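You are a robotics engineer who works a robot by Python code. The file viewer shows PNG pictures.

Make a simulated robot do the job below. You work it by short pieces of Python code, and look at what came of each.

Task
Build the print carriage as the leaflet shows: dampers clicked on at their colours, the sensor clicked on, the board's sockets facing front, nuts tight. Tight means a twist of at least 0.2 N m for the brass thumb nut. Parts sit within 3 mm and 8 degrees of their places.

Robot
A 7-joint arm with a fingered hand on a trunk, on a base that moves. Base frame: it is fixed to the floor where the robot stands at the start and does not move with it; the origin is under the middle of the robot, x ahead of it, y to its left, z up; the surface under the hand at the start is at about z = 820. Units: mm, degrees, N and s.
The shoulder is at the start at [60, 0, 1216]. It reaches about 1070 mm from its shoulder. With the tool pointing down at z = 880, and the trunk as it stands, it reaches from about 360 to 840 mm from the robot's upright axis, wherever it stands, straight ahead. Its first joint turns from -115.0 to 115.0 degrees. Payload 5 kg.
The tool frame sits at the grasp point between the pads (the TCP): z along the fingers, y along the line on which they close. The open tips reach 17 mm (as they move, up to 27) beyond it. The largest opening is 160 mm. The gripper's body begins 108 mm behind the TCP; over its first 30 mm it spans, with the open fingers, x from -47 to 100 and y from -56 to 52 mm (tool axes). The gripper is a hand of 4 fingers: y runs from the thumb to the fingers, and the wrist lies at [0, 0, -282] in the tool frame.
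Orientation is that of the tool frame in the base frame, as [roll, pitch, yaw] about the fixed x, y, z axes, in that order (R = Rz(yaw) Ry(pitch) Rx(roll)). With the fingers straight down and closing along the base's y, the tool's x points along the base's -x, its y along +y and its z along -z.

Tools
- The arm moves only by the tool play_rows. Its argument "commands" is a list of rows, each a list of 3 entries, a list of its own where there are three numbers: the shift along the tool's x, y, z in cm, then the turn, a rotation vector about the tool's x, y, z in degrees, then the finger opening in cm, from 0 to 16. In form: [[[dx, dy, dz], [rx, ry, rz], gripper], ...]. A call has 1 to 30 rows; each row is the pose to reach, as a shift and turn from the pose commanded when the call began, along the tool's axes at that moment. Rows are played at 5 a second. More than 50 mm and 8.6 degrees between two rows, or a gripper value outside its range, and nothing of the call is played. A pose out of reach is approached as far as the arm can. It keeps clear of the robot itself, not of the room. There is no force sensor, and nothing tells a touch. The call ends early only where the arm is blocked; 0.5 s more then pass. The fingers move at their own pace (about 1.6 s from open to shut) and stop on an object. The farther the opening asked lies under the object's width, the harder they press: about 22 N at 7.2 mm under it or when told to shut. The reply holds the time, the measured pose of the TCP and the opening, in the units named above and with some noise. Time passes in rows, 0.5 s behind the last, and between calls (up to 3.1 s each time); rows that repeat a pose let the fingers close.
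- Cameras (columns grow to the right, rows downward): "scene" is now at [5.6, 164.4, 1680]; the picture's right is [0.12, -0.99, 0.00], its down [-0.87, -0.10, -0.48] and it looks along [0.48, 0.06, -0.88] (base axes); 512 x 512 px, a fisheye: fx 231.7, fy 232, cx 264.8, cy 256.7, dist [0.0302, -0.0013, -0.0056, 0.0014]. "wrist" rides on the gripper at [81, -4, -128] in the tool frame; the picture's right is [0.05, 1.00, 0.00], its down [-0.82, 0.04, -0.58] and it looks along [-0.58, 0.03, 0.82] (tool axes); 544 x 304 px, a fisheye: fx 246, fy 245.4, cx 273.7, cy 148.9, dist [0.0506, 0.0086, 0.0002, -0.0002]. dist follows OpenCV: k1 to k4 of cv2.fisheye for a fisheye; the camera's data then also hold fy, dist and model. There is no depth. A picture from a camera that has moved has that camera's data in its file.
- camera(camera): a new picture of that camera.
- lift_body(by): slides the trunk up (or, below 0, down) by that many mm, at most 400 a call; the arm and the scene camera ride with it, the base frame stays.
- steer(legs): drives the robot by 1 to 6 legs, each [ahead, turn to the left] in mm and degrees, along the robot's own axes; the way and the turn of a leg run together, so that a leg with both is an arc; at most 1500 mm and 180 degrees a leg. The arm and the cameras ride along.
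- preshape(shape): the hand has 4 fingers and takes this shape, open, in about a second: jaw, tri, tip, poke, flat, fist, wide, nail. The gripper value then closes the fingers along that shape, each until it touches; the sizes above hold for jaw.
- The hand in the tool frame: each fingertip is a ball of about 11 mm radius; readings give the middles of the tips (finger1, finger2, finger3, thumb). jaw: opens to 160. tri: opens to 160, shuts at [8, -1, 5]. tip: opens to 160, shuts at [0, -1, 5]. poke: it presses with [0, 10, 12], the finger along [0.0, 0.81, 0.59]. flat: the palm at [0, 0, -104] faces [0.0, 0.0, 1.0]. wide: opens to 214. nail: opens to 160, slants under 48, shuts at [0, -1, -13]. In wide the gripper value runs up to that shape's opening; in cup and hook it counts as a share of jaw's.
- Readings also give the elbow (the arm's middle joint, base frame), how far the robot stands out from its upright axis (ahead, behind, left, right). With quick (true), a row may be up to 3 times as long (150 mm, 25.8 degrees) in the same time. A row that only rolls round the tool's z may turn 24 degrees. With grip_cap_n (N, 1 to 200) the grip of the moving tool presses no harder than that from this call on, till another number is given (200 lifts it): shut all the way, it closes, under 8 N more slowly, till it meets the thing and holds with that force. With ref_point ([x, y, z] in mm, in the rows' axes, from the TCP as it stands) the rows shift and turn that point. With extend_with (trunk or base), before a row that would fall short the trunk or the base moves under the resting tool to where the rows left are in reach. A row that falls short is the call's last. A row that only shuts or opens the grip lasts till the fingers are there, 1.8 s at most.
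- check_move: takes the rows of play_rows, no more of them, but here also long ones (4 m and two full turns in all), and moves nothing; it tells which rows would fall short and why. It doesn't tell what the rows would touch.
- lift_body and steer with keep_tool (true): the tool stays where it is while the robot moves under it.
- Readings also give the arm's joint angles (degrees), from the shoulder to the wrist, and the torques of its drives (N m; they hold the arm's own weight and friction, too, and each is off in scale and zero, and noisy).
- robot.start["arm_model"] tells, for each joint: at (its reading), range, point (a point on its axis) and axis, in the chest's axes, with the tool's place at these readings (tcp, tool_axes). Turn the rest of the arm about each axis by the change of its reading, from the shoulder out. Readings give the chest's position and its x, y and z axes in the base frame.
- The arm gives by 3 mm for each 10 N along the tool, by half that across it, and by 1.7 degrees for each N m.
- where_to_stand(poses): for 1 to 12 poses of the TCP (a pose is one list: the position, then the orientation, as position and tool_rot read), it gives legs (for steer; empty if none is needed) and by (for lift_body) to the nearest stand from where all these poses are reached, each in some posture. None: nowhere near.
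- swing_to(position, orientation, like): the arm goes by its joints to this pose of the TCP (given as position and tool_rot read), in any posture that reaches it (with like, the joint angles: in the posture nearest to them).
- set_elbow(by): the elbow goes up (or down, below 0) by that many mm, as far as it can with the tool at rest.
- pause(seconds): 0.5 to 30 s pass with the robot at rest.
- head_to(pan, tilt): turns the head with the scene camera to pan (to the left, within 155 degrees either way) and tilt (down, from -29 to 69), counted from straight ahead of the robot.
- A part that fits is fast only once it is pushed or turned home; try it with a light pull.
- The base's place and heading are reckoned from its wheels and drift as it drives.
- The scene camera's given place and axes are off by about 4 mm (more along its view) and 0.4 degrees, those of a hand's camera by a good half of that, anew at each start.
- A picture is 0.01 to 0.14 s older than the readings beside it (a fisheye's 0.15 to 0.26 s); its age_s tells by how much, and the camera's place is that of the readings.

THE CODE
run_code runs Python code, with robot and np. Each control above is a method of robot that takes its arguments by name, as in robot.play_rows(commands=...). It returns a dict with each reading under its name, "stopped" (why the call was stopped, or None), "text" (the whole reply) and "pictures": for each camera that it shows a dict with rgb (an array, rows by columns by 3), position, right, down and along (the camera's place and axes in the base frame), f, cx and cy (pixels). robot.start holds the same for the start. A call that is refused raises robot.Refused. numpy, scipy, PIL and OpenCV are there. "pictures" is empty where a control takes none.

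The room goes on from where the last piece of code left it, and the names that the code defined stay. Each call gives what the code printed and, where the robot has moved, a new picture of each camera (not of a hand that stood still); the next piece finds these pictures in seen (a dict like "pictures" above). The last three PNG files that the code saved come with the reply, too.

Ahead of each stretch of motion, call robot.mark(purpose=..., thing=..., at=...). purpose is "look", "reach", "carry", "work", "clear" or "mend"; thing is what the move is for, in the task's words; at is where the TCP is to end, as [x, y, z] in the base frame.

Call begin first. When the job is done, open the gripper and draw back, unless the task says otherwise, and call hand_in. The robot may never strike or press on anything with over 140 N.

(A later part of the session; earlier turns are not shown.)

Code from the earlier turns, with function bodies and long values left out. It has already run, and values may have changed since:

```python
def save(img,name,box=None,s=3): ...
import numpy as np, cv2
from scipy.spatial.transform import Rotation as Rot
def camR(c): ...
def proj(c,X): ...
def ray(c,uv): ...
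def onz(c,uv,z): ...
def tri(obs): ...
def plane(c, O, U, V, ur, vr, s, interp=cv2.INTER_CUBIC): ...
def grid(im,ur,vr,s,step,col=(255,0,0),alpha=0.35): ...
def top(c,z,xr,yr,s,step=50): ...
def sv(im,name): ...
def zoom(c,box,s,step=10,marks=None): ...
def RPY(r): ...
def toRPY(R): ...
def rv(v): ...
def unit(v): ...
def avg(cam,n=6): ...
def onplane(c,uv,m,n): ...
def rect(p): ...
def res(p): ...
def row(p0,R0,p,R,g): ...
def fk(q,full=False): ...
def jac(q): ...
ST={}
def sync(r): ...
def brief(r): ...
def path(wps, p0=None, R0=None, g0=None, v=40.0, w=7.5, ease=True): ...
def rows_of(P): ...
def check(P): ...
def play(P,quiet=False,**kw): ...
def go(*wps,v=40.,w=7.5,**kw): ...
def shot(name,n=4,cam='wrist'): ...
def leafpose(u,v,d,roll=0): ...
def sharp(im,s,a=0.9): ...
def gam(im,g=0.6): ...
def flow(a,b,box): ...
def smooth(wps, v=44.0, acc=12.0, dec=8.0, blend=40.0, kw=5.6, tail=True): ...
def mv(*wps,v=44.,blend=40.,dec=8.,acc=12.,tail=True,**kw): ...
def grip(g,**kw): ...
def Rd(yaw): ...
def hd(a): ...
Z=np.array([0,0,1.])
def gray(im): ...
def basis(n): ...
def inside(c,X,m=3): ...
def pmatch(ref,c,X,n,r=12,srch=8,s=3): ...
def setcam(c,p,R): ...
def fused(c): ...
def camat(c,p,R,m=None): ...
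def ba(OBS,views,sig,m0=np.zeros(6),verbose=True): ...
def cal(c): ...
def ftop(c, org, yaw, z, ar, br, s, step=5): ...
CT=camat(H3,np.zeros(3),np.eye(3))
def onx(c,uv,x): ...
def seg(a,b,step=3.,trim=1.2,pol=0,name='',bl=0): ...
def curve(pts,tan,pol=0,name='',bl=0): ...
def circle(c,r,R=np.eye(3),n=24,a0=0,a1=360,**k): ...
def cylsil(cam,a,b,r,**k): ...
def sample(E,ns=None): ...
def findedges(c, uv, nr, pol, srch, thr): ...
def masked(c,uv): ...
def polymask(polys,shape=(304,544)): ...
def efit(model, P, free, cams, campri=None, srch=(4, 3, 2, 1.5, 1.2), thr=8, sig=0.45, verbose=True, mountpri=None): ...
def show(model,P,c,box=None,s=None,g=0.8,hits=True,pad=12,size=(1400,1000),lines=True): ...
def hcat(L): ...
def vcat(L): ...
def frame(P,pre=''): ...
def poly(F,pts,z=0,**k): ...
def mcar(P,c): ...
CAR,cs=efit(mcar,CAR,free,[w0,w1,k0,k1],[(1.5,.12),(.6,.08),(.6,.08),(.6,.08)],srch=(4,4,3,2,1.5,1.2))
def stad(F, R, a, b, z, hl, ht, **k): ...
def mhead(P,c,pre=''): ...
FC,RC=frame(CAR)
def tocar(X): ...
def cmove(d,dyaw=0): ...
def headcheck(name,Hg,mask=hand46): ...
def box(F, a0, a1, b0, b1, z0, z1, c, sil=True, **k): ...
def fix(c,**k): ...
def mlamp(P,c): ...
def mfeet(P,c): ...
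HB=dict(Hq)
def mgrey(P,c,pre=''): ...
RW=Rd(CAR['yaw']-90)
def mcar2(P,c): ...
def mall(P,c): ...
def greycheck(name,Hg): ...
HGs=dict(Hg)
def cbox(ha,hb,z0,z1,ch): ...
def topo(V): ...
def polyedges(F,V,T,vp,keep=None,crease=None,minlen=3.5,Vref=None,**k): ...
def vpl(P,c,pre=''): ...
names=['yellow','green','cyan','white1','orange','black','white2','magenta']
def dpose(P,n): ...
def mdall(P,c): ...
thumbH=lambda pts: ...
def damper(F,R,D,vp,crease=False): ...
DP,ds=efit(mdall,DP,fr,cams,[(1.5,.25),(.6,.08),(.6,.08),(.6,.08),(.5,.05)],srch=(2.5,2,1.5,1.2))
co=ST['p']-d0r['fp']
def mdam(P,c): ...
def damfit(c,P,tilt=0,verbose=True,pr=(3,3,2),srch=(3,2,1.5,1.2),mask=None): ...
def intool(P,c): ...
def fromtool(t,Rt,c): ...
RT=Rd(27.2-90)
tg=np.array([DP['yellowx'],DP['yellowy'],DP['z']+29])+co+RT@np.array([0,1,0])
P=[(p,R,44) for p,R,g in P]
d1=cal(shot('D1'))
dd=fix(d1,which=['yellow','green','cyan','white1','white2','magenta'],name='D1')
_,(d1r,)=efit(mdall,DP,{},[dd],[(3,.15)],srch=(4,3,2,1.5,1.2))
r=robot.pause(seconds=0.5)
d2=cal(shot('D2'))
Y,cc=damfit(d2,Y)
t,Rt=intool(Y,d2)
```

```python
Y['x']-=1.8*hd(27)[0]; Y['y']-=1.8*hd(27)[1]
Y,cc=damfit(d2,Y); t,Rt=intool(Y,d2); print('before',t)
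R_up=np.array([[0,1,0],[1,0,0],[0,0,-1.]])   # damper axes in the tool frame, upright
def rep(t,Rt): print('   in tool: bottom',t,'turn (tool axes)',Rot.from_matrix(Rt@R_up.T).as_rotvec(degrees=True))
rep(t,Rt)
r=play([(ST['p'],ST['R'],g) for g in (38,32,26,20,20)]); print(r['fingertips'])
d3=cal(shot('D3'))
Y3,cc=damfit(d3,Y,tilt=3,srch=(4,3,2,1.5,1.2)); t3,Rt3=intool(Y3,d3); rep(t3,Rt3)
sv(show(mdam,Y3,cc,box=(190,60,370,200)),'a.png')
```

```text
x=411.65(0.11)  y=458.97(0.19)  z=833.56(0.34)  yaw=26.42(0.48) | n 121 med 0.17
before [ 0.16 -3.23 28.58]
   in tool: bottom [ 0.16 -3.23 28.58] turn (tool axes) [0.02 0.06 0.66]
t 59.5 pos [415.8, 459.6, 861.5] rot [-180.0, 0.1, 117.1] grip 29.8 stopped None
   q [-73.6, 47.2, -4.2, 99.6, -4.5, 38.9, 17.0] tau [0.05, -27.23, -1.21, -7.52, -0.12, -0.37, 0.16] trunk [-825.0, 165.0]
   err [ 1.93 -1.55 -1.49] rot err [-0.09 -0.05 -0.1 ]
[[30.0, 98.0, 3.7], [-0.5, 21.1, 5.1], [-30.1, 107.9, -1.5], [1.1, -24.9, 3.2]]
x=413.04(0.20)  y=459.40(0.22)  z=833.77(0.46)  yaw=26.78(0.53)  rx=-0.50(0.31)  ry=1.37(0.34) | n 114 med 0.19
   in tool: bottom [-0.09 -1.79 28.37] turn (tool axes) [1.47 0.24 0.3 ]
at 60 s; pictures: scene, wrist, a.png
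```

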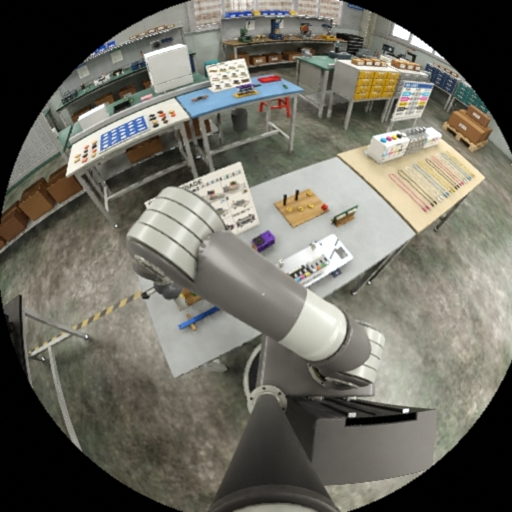

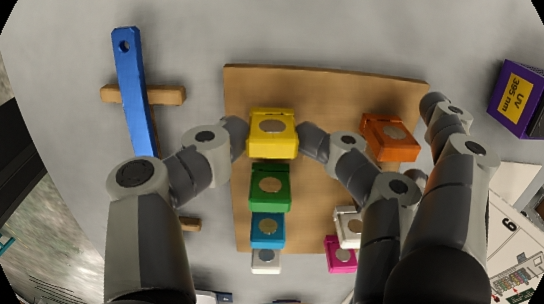

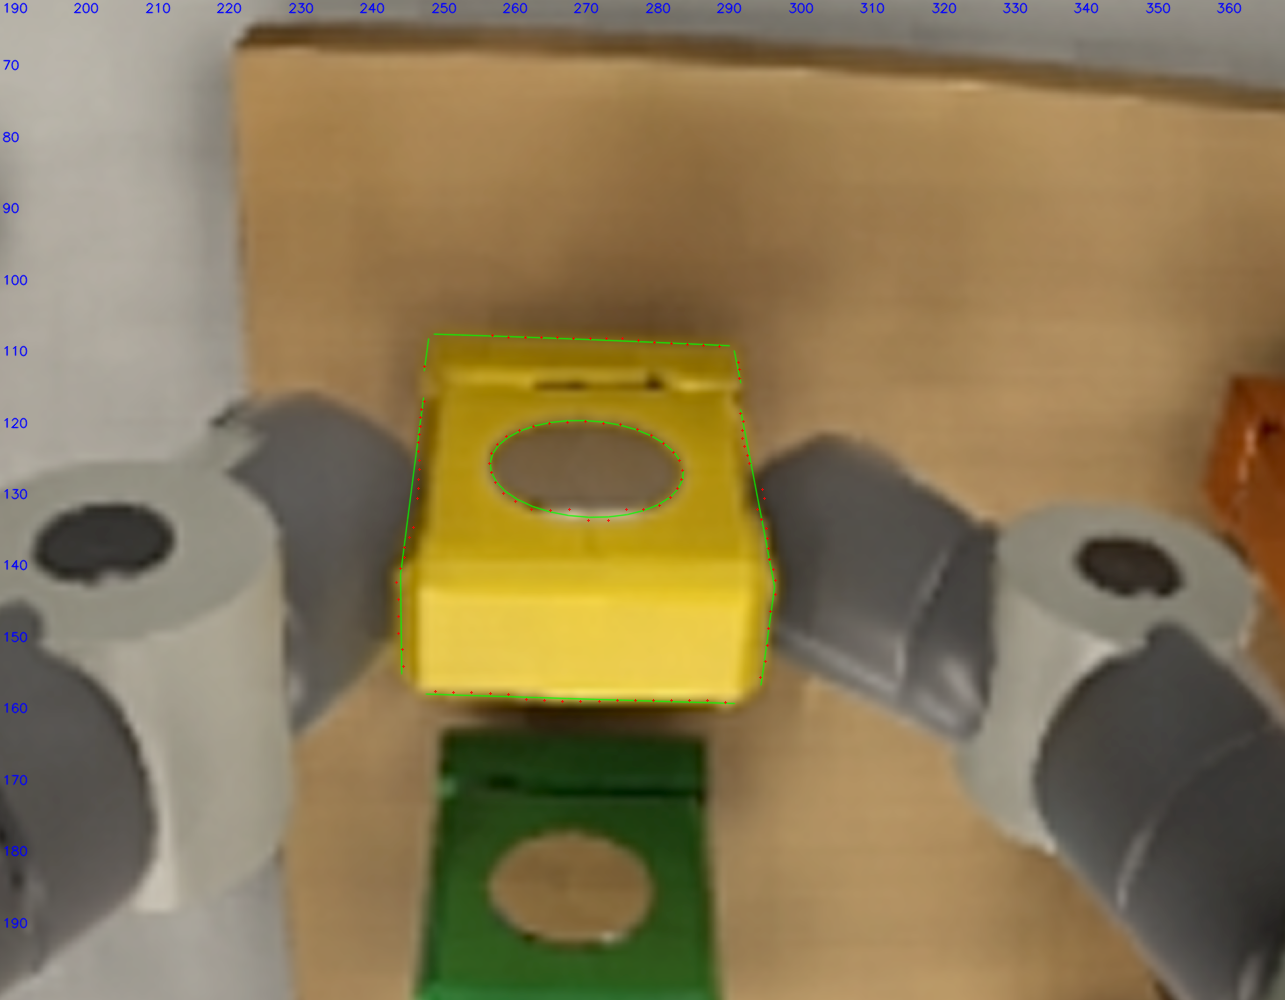

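```python
def postpos(H,i):  # i: 0..3 from the left
    F,R=frame(dict(H,rx=0,ry=0)); return F(-4.15,33-22*i,0)
pY=postpos(HB,3); print(tocar(pY))
CO=RC@np.array([0.9,3.0,1.2])
tg=pY+Z*(7+12+28.4)+CO-RW@np.array([t3[0],t3[1],0])
robot.mark(purpose='carry',thing='yellow damper',at=(tg-Z*19).tolist())
P=smooth([(ST['p']+Z*100,None,None,None,50),([435,250,992],RW,None,None,80),([tg[0],tg[1],990],RW,None,None,40),(tg,RW,None)],acc=9)
print(len(P),check(P))
r=play(P); print(r['fingertips'])
d4=cal(shot('D4'))
sv(zoom(d4,(0,0,544,304),2.8,0),'a.png')
```

```text
[-3.87 16.86 23.03]
22 every row is in reach

t 64.4 pos [471.7, -27.2, 928.8] rot [-180.0, 0.1, 114.4] grip 29.3 stopped None
   q [-23.6, 21.3, -14.4, 138.4, 7.6, 24.8, -45.4] tau [-0.11, -16.3, -0.6, -5.9, -0.03, -0.37, 0.06] trunk [-825.0, 165.0]
   err [ 0.59 -0.28 -1.19] rot err [-0.09 -0.04  0.23]
[[30.1, 94.3, 5.3], [-0.5, 21.1, 5.1], [-30.1, 107.9, -1.5], [1.1, -24.9, 3.2]]
at 64 s; pictures: scene, wrist, a.png
```

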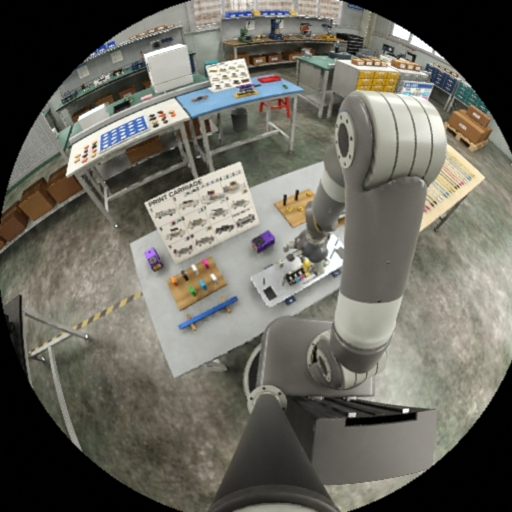

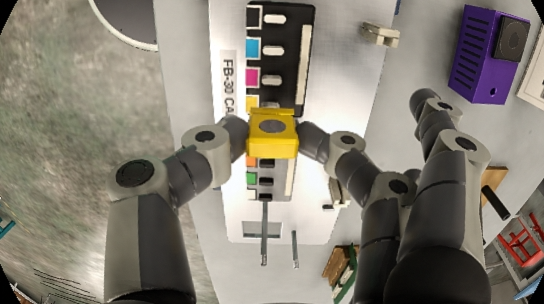

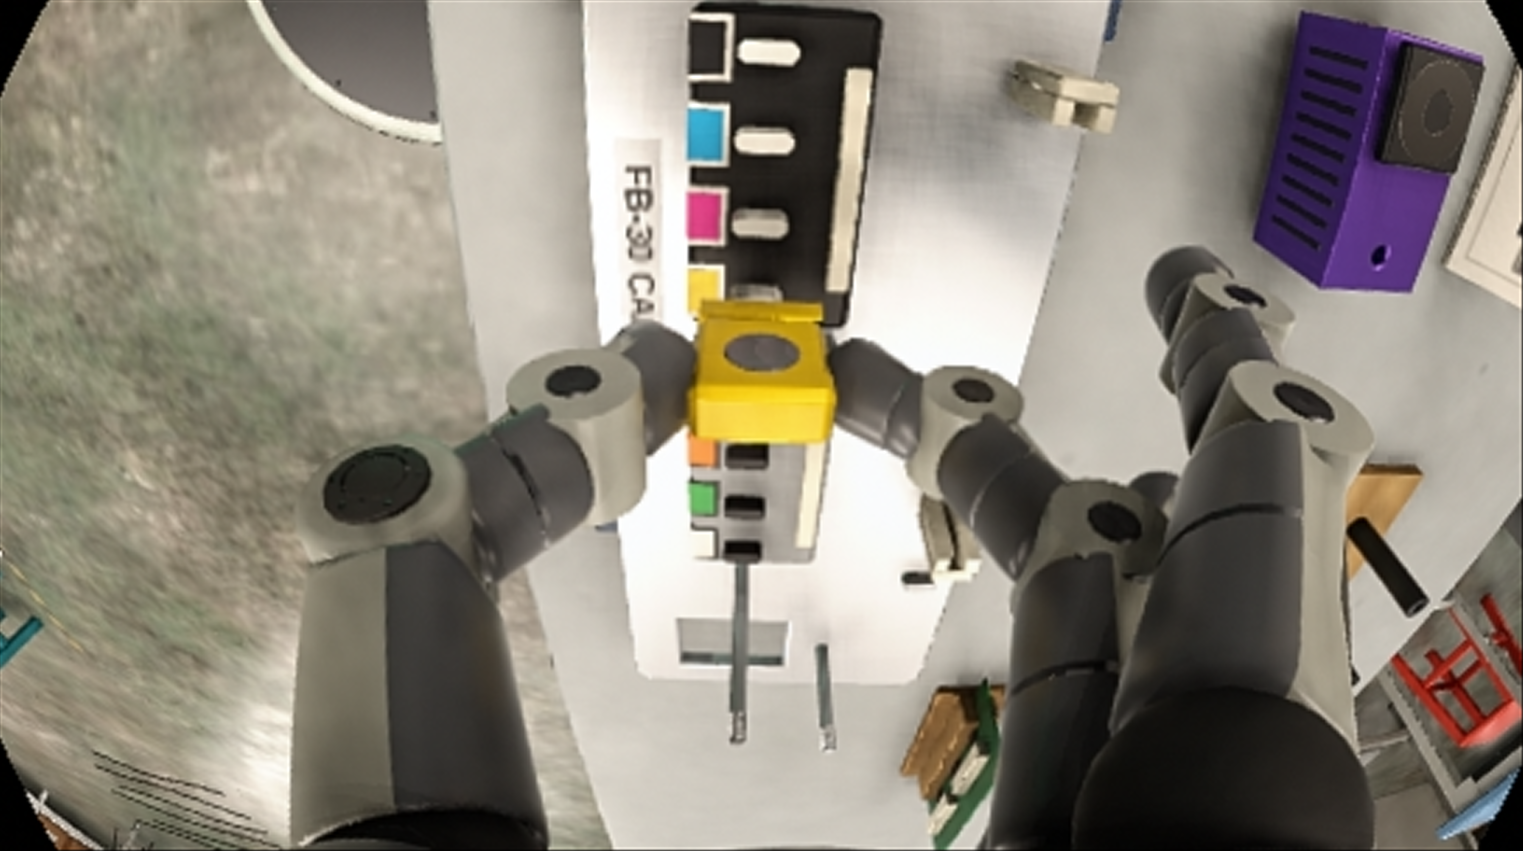

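```python
handD=polymask([[(100,165),(175,140),(182,122),(225,110),(247,104),(297,104),(300,118),(335,126),(368,130),(385,168),(408,165),(408,85),(445,85),(495,150),(500,304),(345,304),(355,215),(322,178),(298,162),(243,162),(232,190),(182,215),(200,304),(100,304)]])
PLACED={}
def mscene(P,c):
    E=mcar(CAR,c)
    E+=[e for e in mhead(HB,c) if e['name'] in('fr','post','strip','ff')]+mgrey(HGs,c)
    return E
def locate(c,off,mask,model=mscene,srch=(4,3,2,1.5,1.2),pri=(2,.15),verbose=True):
    c=setcam(c,c['position']+off,camR(c)); c['fp']=c['fp']+off; c['mask']=mask; c['win']={1:False,-1:False}; c['vp']=c['position'].copy()
    _,(cr,)=efit(model,CAR,{},[c],[pri],srch=srch,verbose=verbose); return cr
OFF=np.array([0.2,-2.4,-0.8])
c4=locate(d4,OFF,handD); print('cmd-model',RC.T@(ST['p']-c4['fp']))
Y4,cc=damfit(c4,fromtool(t3,Rt3,c4),tilt=3); t4,Rt4=intool(Y4,c4); rep(t4,Rt4)
def rel(Y,pp):
    F,R=frame(Y); d=RC.T@(F(0,0,0)-pp); w=Rot.from_matrix(RC.T@R).as_rotvec(degrees=True)
    if abs(w[2])>90: w=Rot.from_matrix(RC.T@R@rv([0,0,180])).as_rotvec(degrees=True)
    print('   bottom - post foot (a,b,z)',d,'turn',w); return d,w
d,w=rel(Y4,pY)
sv(hcat([show(mscene,CAR,c4,box=(200,0,400,280),s=3.6),show(mdam,Y4,cc,box=(230,85,315,170),s=9)]),'a.png')
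```

```text
| n 566 med 0.19
   cam 0  [ 0.71 -0.18 -0.05 -0.07 -0.11  0.13]
cmd-model [-0.09  3.    1.33]
x=471.01(0.19)  y=-30.30(0.21)  z=900.74(0.45)  yaw=25.10(0.52)  rx=-0.33(0.29)  ry=1.06(0.31) | n 118 med 0.18
   in tool: bottom [ 0.07 -1.62 27.92] turn (tool axes) [ 1.22  0.34 -0.65]
   bottom - post foot (a,b,z) [ 1.22  0.05 19.35] turn [0.14 1.1  0.93]
at 64 s; pictures: a.png
```

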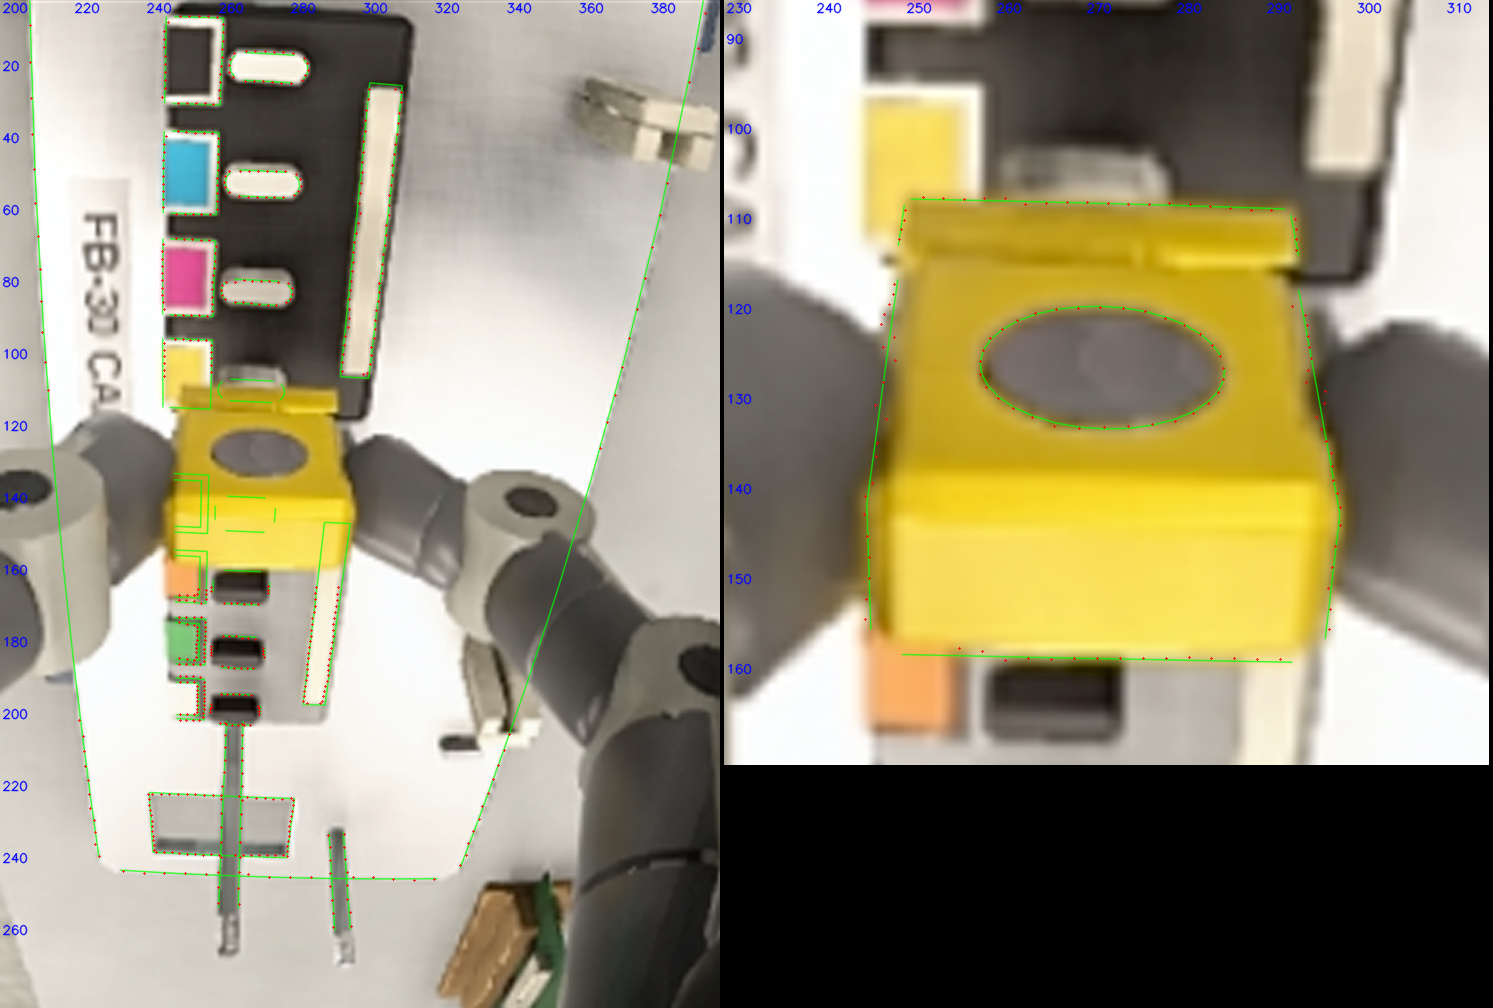

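```python
def align(X,target,w):
    # new command that takes the held point X (model frame) to target and undoes the turn w (carriage axes)
    Rr=rv(-(RC@np.asarray(w,float))); Xc=X+align.co
    return Xc+Rr@(ST['p']-Xc)+(target-X),Rr@ST['R']
def damlook(name,t,Rt,pp,mask=None,pic=True,model=None):
    c=cal(shot(name)); c=locate(c,OFF,handD if mask is None else mask,model=model or mscene,verbose=False)
    align.co=ST['p']-c['fp']
    Y,cc=damfit(c,fromtool(t,Rt,c),tilt=3,verbose=False,srch=(3,2,1.5,1.2)); t,Rt=intool(Y,c); print(name,'cmd-model',RC.T@align.co,'n',len(efit.e)); rep(t,Rt); d,w=rel(Y,pp)
    if pic: sv(hcat([show(model or mscene,CAR,c,box=(190,0,400,280),s=3.4),show(mdam,Y,cc,box=(225,80,320,180),s=8)]),'a.png')
    return Y,t,Rt,d,w,c
align.co=ST['p']-c4['fp']
p,R=align(frame(Y4)[0](0,0,0),pY+Z*3.5,[0.1,1.2,0.5])
r=mv((p+Z*6,R,None,8,2),(p,R,None,3))
Y5,t5,Rt5,d,w,c5=damlook('D5',t4,Rt4,pY)
```

```text
t 65.5 pos [470.7, -27.4, 912.7] rot [179.0, 0.3, 113.9] grip 29.3 stopped None
   q [-20.7, 23.3, -11.7, 139.3, 11.4, 20.1, -46.7] tau [-0.67, -17.07, -0.95, -5.11, 0.01, -0.37, 0.15] trunk [-825.0, 165.0]
   err [ 1.23  0.27 -1.47] rot err [-0.27  0.1   0.23]
D5 cmd-model [0.11 2.67 1.11] n 121
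   in tool: bottom [-0.28 -1.64 28.39] turn (tool axes) [ 1.3   0.09 -0.47]
   bottom - post foot (a,b,z) [-0.33 -0.01  3.25] turn [-0.2   0.24  0.14]
at 66 s; pictures: scene, wrist, a.png
```

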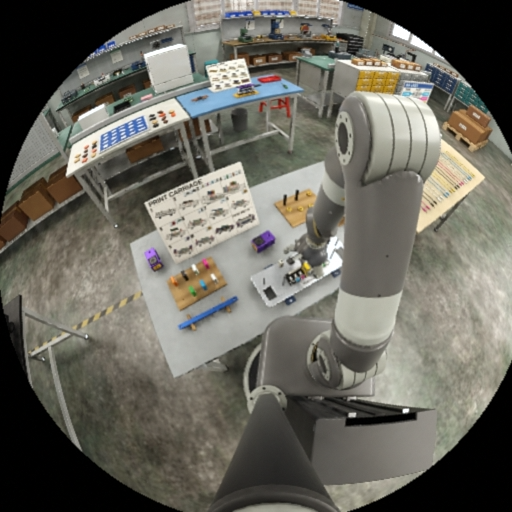

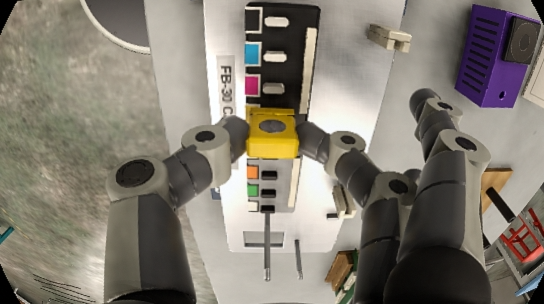

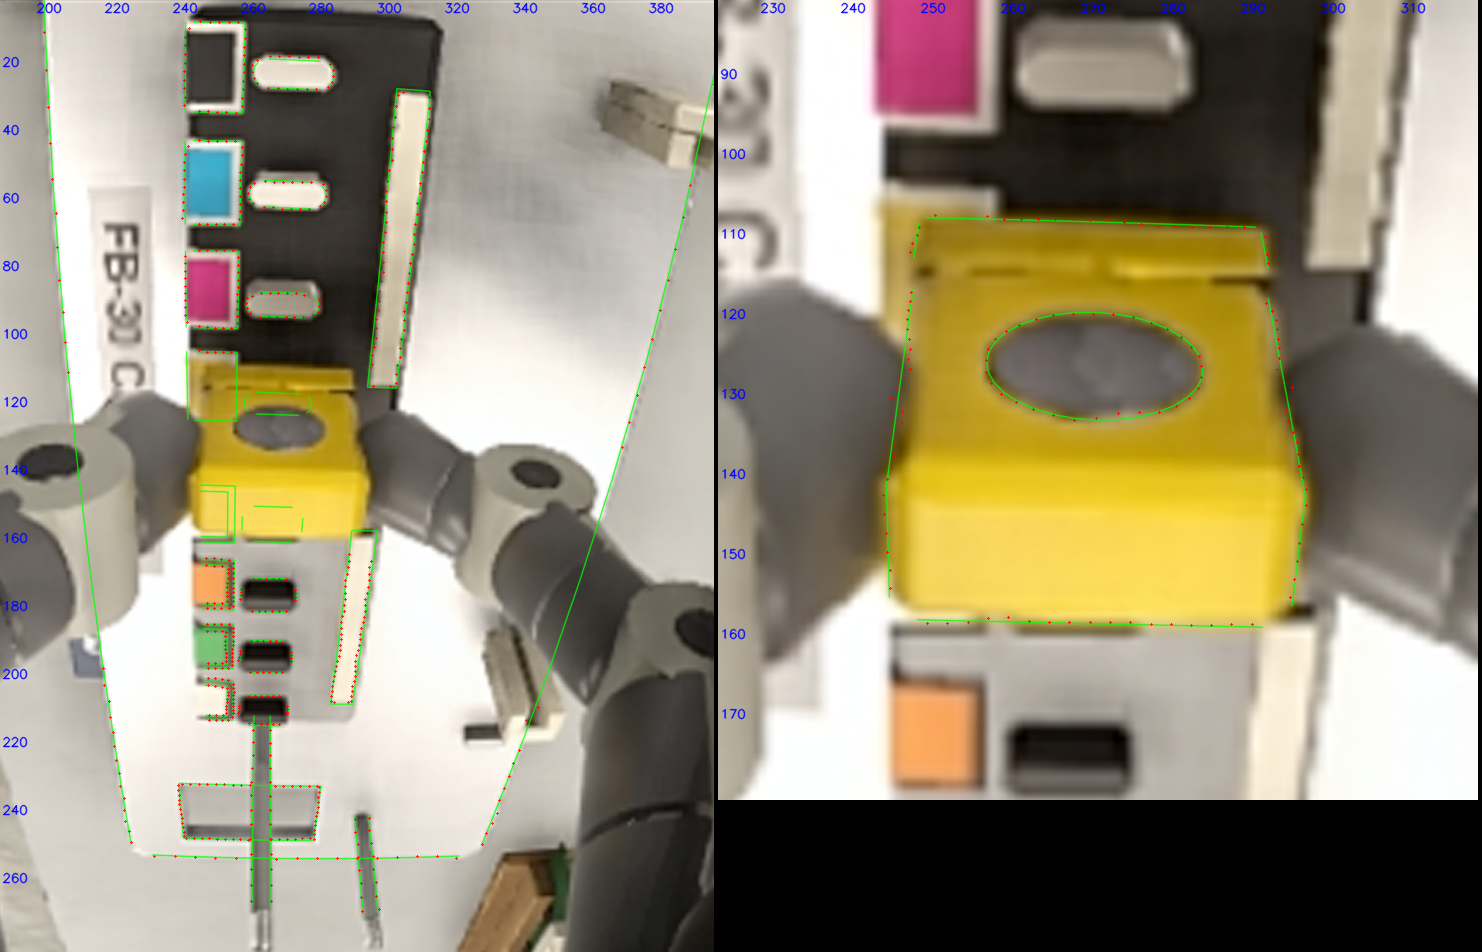

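```python
robot.mark(purpose='work',thing='yellow damper',at=(ST['p']-Z*3.3).tolist())
pseat=ST['p']+RC@np.array([0.2,0,-3.25])
r=mv((pseat-Z*4,None,None,2.5),tail=False); print(r['fingertips'])
Y6,t6,Rt6,d,w,c6=damlook('D6',t5,Rt5,pY)
```

```text
t 66.5 pos [470.8, -27.8, 909.5] rot [178.9, 0.3, 113.9] grip 29.4 stopped None
   q [-20.3, 23.9, -11.2, 139.2, 11.9, 19.5, -46.9] tau [-0.91, -12.87, -0.55, -3.92, -0.02, -0.42, 0.12] trunk [-825.0, 165.0]
   err [ 1.15 -0.21  2.58] rot err [-0.23  0.01  0.23]
[[30.1, 94.3, 5.3], [-0.3, 20.8, 3.3], [-30.1, 107.9, -1.5], [1.1, -24.9, 3.2]]
D6 cmd-model [ 0.29  3.17 -2.75] n 121
   in tool: bottom [ 0.39 -1.5  27.1 ] turn (tool axes) [1.36 0.76 0.37]
   bottom - post foot (a,b,z) [-0.09  0.16  1.15] turn [ 0.48  0.08 -0.59]
at 67 s; pictures: scene, wrist, a.png
```

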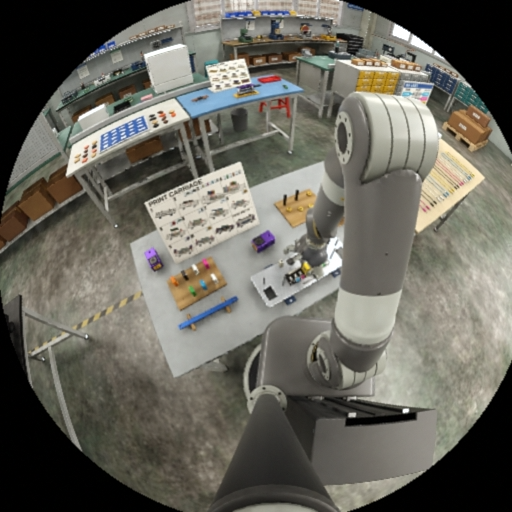

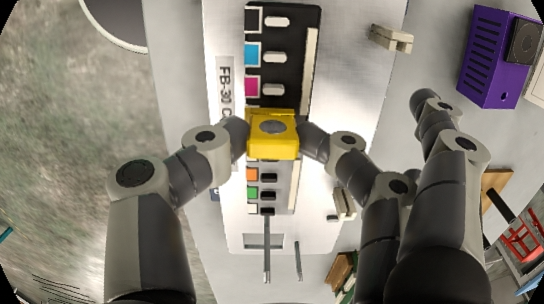

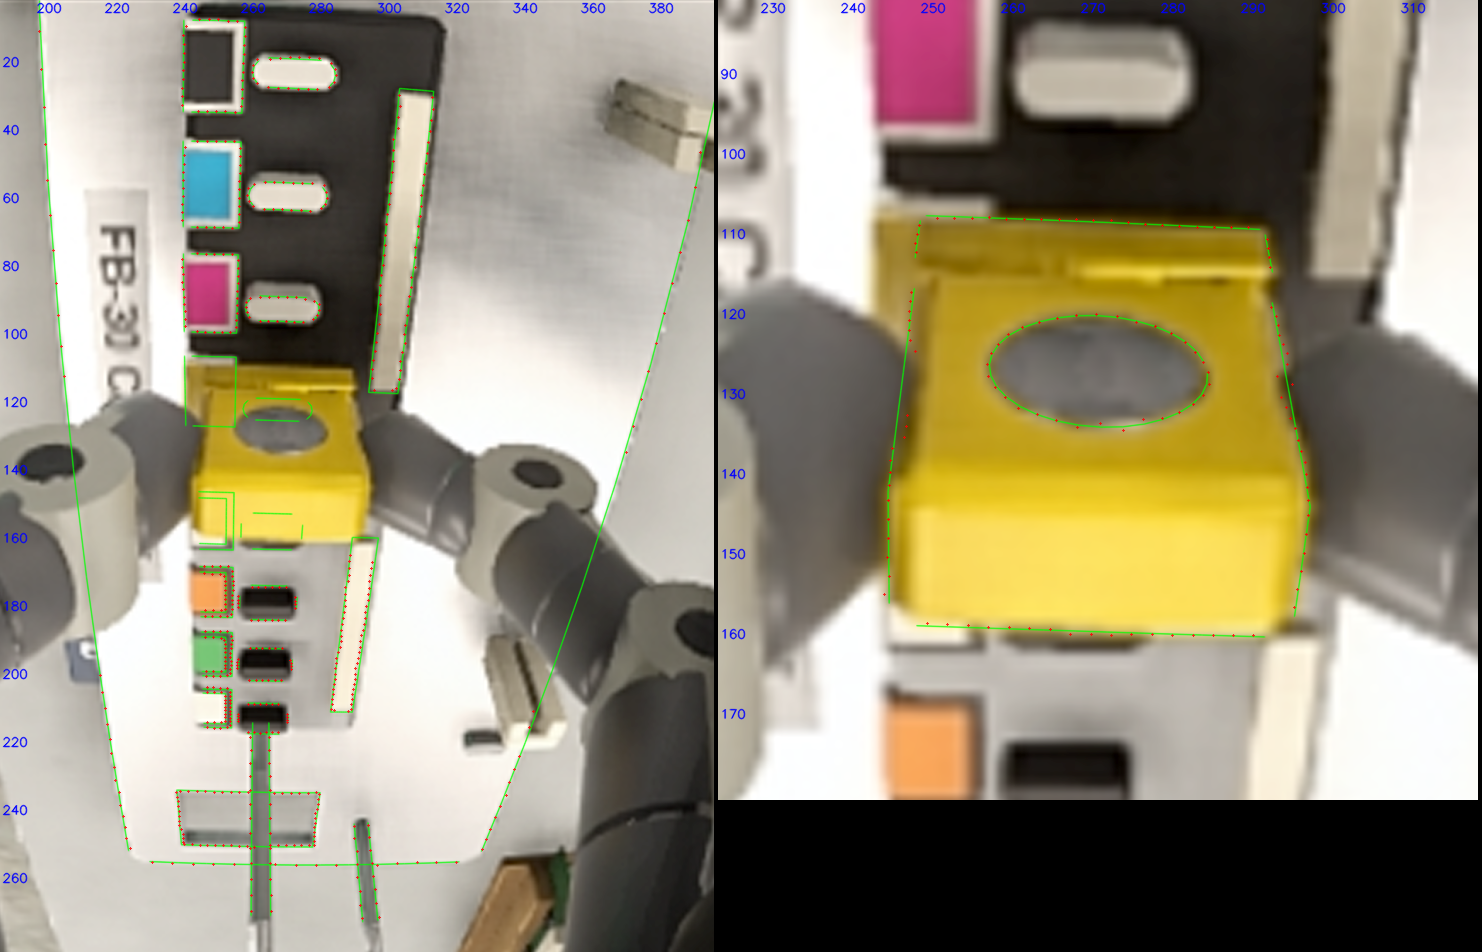

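```python
r=mv((pseat-Z*7,None,None,2),tail=False); print(r['fingertips'])
Y7,t7,Rt7,d,w,c7=damlook('D7',t6,Rt6,pY)
def zonly(c,Y,pp):
    Q=dict(Y); F,R=frame(Q); d=RC.T@(F(0,0,0)-pp)
    # slide along the line of sight till b is 0
    v=RC.T@unit(F(0,0,20)-c['position']); return d[2]-(d[1]+20*(RC.T@R)[1,2])/v[1]*v[2]
for c_,Y_ in[(c5,Y5),(c6,Y6),(c7,Y7)]: print(zonly(c_,Y_,pY), 'cam z',tocar(c_['fp'])[2])
```

```text
t 67.2 pos [470.7, -28.4, 909.9] rot [178.9, 0.3, 113.9] grip 30.3 stopped None
   q [-20.2, 24.1, -11.2, 139.1, 11.9, 19.4, -46.8] tau [-0.88, -10.93, -0.77, -2.93, 0.07, -0.52, 0.09] trunk [-825.0, 165.0]
   err [ 1.05 -0.81  5.98] rot err [-0.23  0.01  0.23]
[[30.1, 94.3, 5.3], [-0.3, 20.8, 3.3], [-30.1, 107.9, -1.5], [1.1, -24.9, 3.2]]
D7 cmd-model [ 0.11  3.17 -5.1 ] n 121
   in tool: bottom [ 0.14 -1.57 27.  ] turn (tool axes) [ 1.43  0.9  -0.56]
   bottom - post foot (a,b,z) [ 0.   -0.11  0.6 ] turn [0.56 0.17 0.29]
3.1548294372724253 cam z 54.69566559201893
1.1558038726319684 cam z 51.305833067921746
1.1002358060832047 cam z 50.662843371299
at 67 s; pictures: scene, wrist, a.png
```

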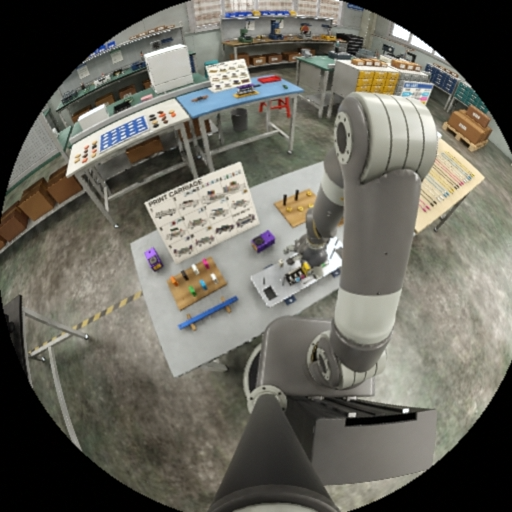

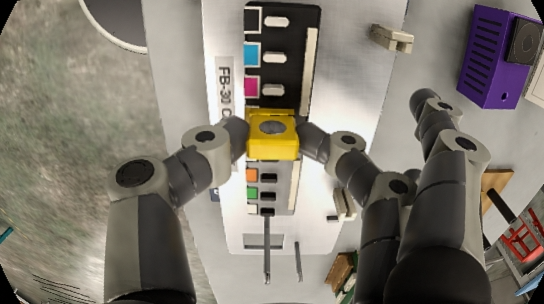

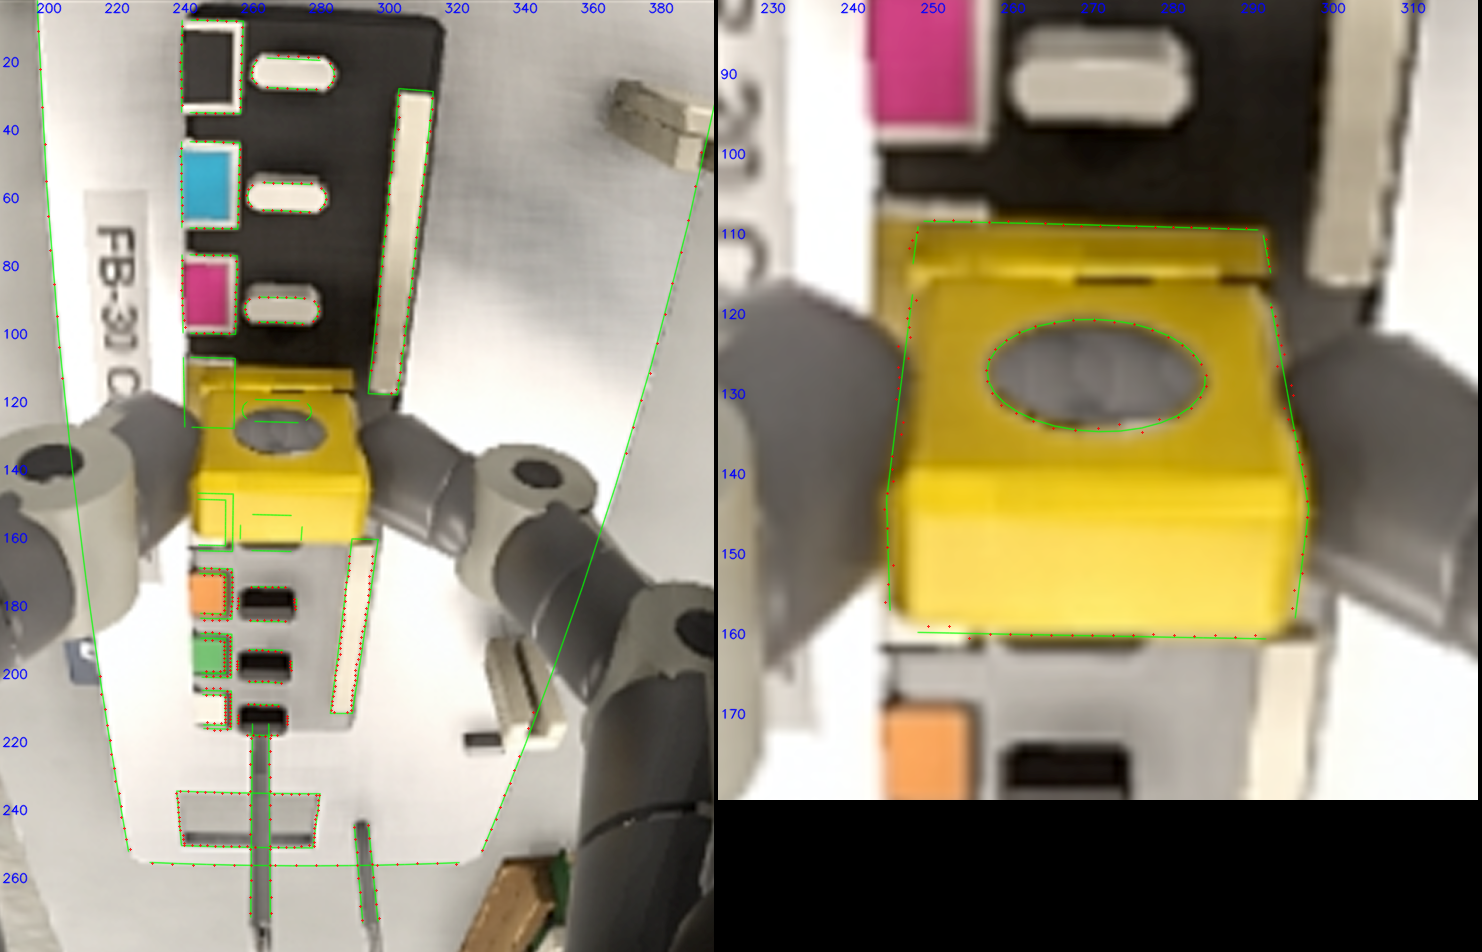

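```python
r=mv((pseat+Z*3.7,None,None,4),tail=False)
def mcaronly(P,c): return mcar(CAR,c)+mgrey(HGs,c)
def pullcheck(name,t,Rt,pp,H,hm,other,mask=None):
    c=cal(shot(name)); m=handD if mask is None else mask
    c=locate(c,OFF,m,model=other,verbose=False)
    Hn,(ch,)=efit(hm,H,dict(x=.5,y=.5,z=2,yaw=.5,rx=2,ry=2),[c],srch=(4,3,2,1.5,1.2),verbose=False)
    Y,cc=damfit(c,fromtool(t,Rt,c),tilt=3,verbose=False,srch=(4,3,2,1.5,1.2))
    Fh,Rh=frame(Hn); F0,R0_=frame(H); lp=R0_.T@(pp-F0(0,0,0)); rise=Fh(*lp)[2]-pp[2]
    print(name,'head rise at post %.2f'%rise,'head turn',Rot.from_matrix(RC.T@Rh).as_rotvec(degrees=True),'damper rise',round(zonly(c,Y,pp),2),'tcp',tocar(c['fp']),'cmd',tocar(ST['p'])); rel(Y,pp)
    sv(hcat([show(hm,Hn,ch,box=(215,0,335,220),s=4.5),show(mdam,Y,cc,box=(225,80,320,180),s=8)]),'a.png')
    return Hn,Y,c
def mheadv(P,c): return [e for e in mhead(P,c) if e['name'] in('fr','post','strip','ff')]
Hn,Y8,c8=pullcheck('D8',t5,Rt5,pY,HB,mheadv,mcaronly)
```

```text
t 68.1 pos [469.8, -28.8, 913.5] rot [179.0, 0.3, 113.9] grip 29.6 stopped None
   q [-20.5, 23.3, -11.5, 139.3, 11.3, 20.0, -46.6] tau [-1.5, -16.76, -1.42, -4.91, -0.13, -0.32, 0.09] trunk [-825.0, 165.0]
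   err [ 0.15 -1.21 -1.12] rot err [-0.27  0.1   0.23]
D8 head rise at post 1.51 head turn [ 0.16 -0.84  0.09] damper rise 1.83 tcp [-3.42 17.27 53.35] cmd [-2.78 19.94 56.26]
   bottom - post foot (a,b,z) [-0.45  0.31  2.25] turn [ 0.16 -0.46  0.09]
at 68 s; pictures: scene, wrist, a.png
```

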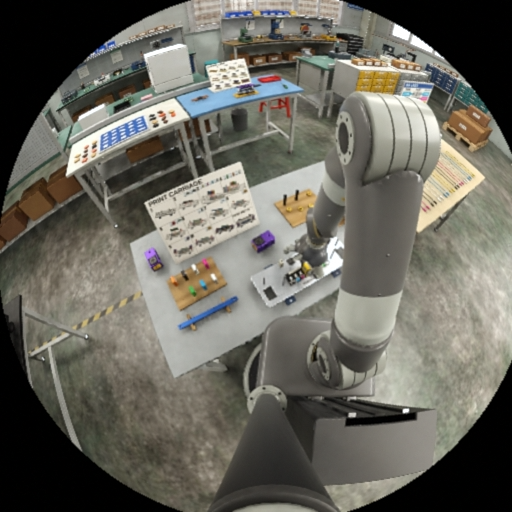

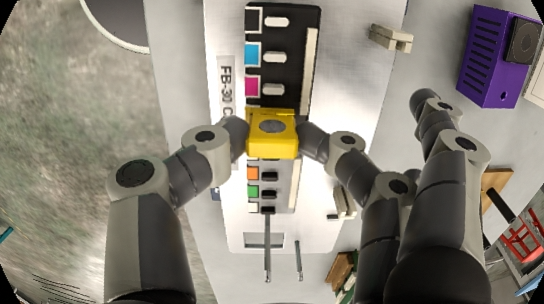

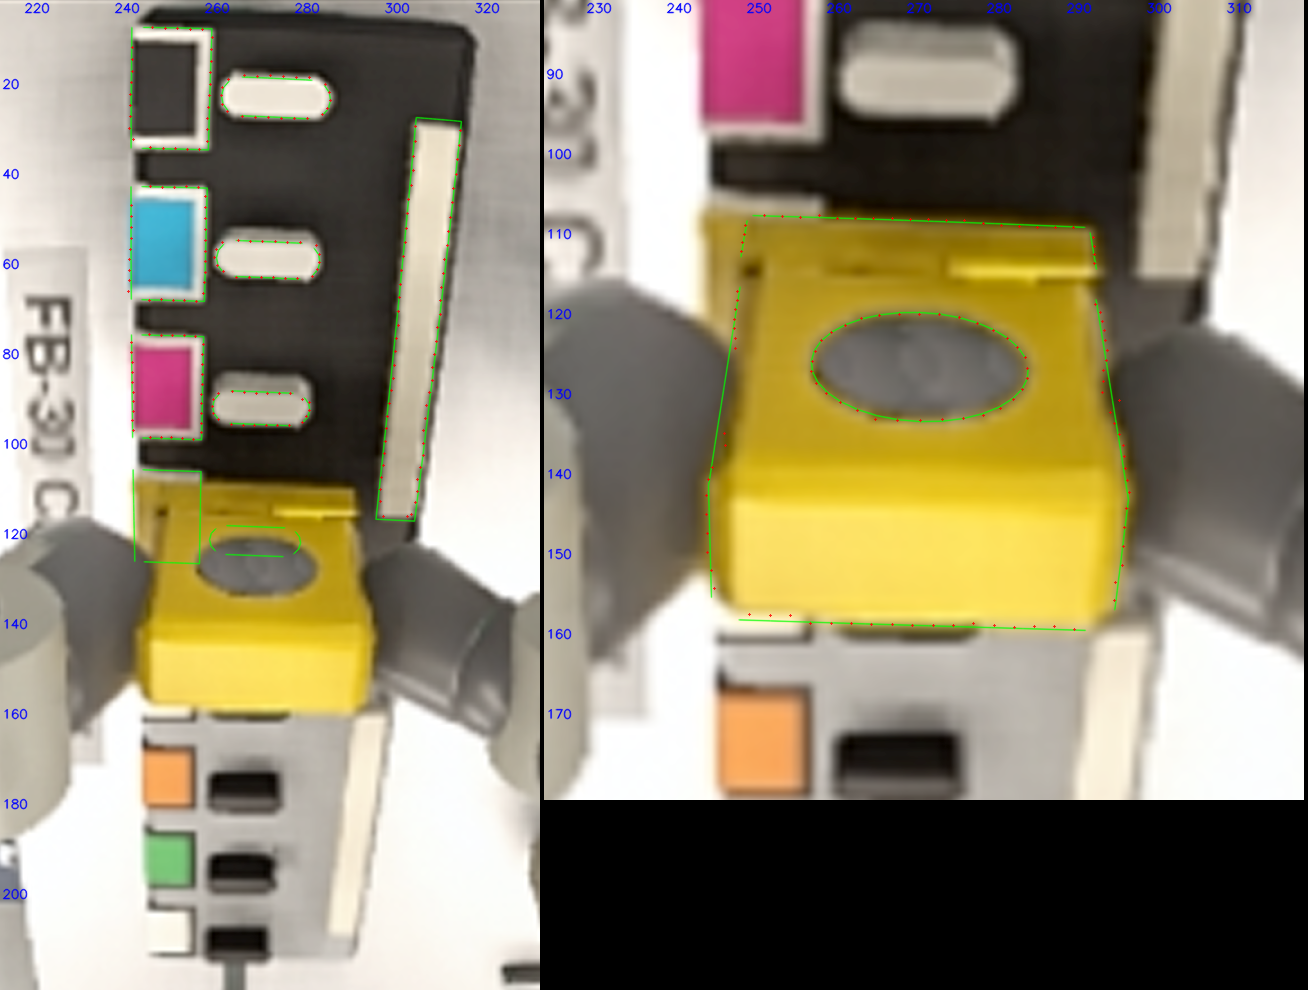

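```python
def release(pn,g=44):
    return play([(pn+0.3*(ST['p']-pn),ST['R'],ST['g']),(pn,ST['R'],ST['g']),(pn,ST['R'],32),(pn,ST['R'],g),(pn,ST['R'],g)],quiet=True)
robot.mark(purpose='clear',thing='yellow damper',at=(pseat+Z*70).tolist())
r=release(pseat+Z*0.8); print(r['fingertips'])
c9=locate(cal(shot('D9')),OFF,handD,model=mcaronly,verbose=False)
Hn,_=efit(mheadv,HB,dict(x=.5,y=.5,z=2,yaw=.5,rx=2,ry=2),[c9],verbose=False); print('head',tocar(frame(Hn)[0](0,0,0)),Hn['rx'],Hn['ry'],Hn['yaw'])
Y9,cc=damfit(c9,Y7,tilt=3); rel(Y9,pY); print(zonly(c9,Y9,pY))
left=list(names); left.remove('yellow')
COT=np.array([-2.6,1.2,0.3]); GH=33
def dpos(n): return np.array([DP[n+'x'],DP[n+'y'],DP['z']])
def to_tray(n,R,via=None):
    tg=dpos(n)+COT+R@np.array([0,1.5,0])+Z*GH
    robot.mark(purpose='reach',thing=n.rstrip('12')+' damper',at=tg.tolist())
    up=np.array([ST['p'][0],ST['p'][1],985])
    P=smooth([(up,None,44,None,35)]+(via or [])+[([tg[0],tg[1],975],R,44,None,60),(tg+Z*38,R,44)])
    s=check(P); print(len(P),s)
    assert 'every row' in s
    return play(P)
r=to_tray('cyan',RT); print(r['fingertips'])
```

```text
[[29.7, 122.7, -13.9], [0.1, 31.8, 6.4], [-29.9, 123.5, -14.9], [0.0, -34.3, 4.0]]
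head [ 0.27 50.39 23.67] 0.6515720306970503 0.11087102650248663 24.109977680956487
x=469.74(0.19)  y=-30.14(0.20)  z=883.34(0.42)  yaw=23.92(0.49)  rx=0.10(0.28)  ry=-0.33(0.29) | n 125 med 0.19
   bottom - post foot (a,b,z) [0.13 0.71 1.94] turn [-0.04 -0.34 -0.25]
0.7448741653644733
18 every row is in reach

t 73.7 pos [460.7, 371.1, 904.1] rot [179.7, 0.1, 117.1] grip 44.6 stopped None
   q [-66.6, 38.3, -7.1, 109.5, -1.8, 37.8, 5.5] tau [-0.98, -24.63, -1.68, -8.41, -0.1, -0.49, 0.16] trunk [-825.0, 165.0]
   err [ 1.33 -1.31 -0.61] rot err [ 0.05 -0.31 -0.1 ]
[[30.3, 124.8, -14.9], [0.1, 31.8, 6.4], [-30.2, 123.4, -14.4], [-0.2, -35.5, 4.3]]
at 74 s; pictures: scene, wrist
```

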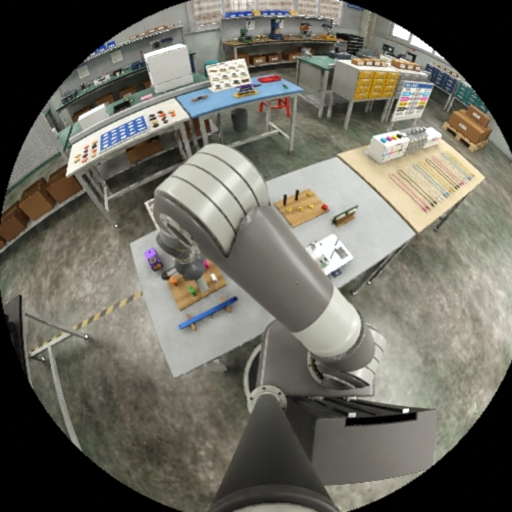

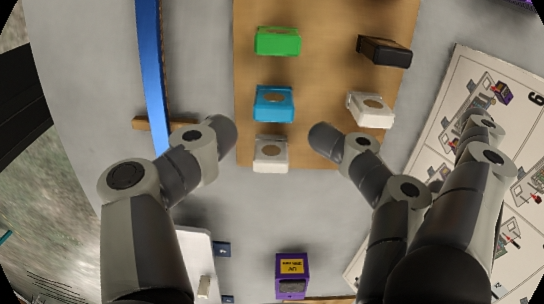

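```python
handO=polymask([[(95,165),(160,140),(170,122),(215,110),(240,120),(240,150),(222,190),(175,215),(195,304),(95,304)],[(303,120),(330,118),(380,132),(395,168),(430,175),(455,110),(500,110),(520,150),(500,304),(345,304),(365,215),(335,178),(303,155)]])
def look_tray(n,name):
    c=cal(shot(name)); cv=fix(c,which=left,mask=handO)
    _,(cr,)=efit(mdall,DP,{},[cv],[(3,.15)],srch=(5,4,3,2,1.5,1.2),verbose=False)
    Y,cc=damfit(cr,dpose(DP,n),pr=(3,.3,3),verbose=False,srch=(4,3,2,1.5,1.2),mask=handO)
    co=ST['p']-cr['fp']; print(n,'moved by',frame(Y)[0](0,0,0)-dpos(n),'yaw',round(Y['yaw'],1),'cmd-model',co,'n',len(efit.e),'med',np.median(np.abs(efit.e)))
    sv(hcat([show(mdall,DP,cr,box=(150,0,430,200),s=3),show(mdam,Y,cc,size=(600,600))]),'a.png')
    return Y,co
def pick(Y,co,R):
    tg=frame(Y)[0](0,0,GH)+co+R@np.array([0,1.7,0])
    P=smooth([(tg+Z*24,R,44,12,5),(tg,R,44,12)],tail=False)
    P+=[(tg,R,g) for g in (44,38,32,26,20,20)]
    return play(P)
Yc,co=look_tray('cyan','E0')
```

```text
cyan moved by [ 0.08 -0.09 -0.11] yaw 26.6 cmd-model [-1.52  1.88 -0.68] n 125 med 0.17300236942309288
at 74 s; pictures: a.png
```

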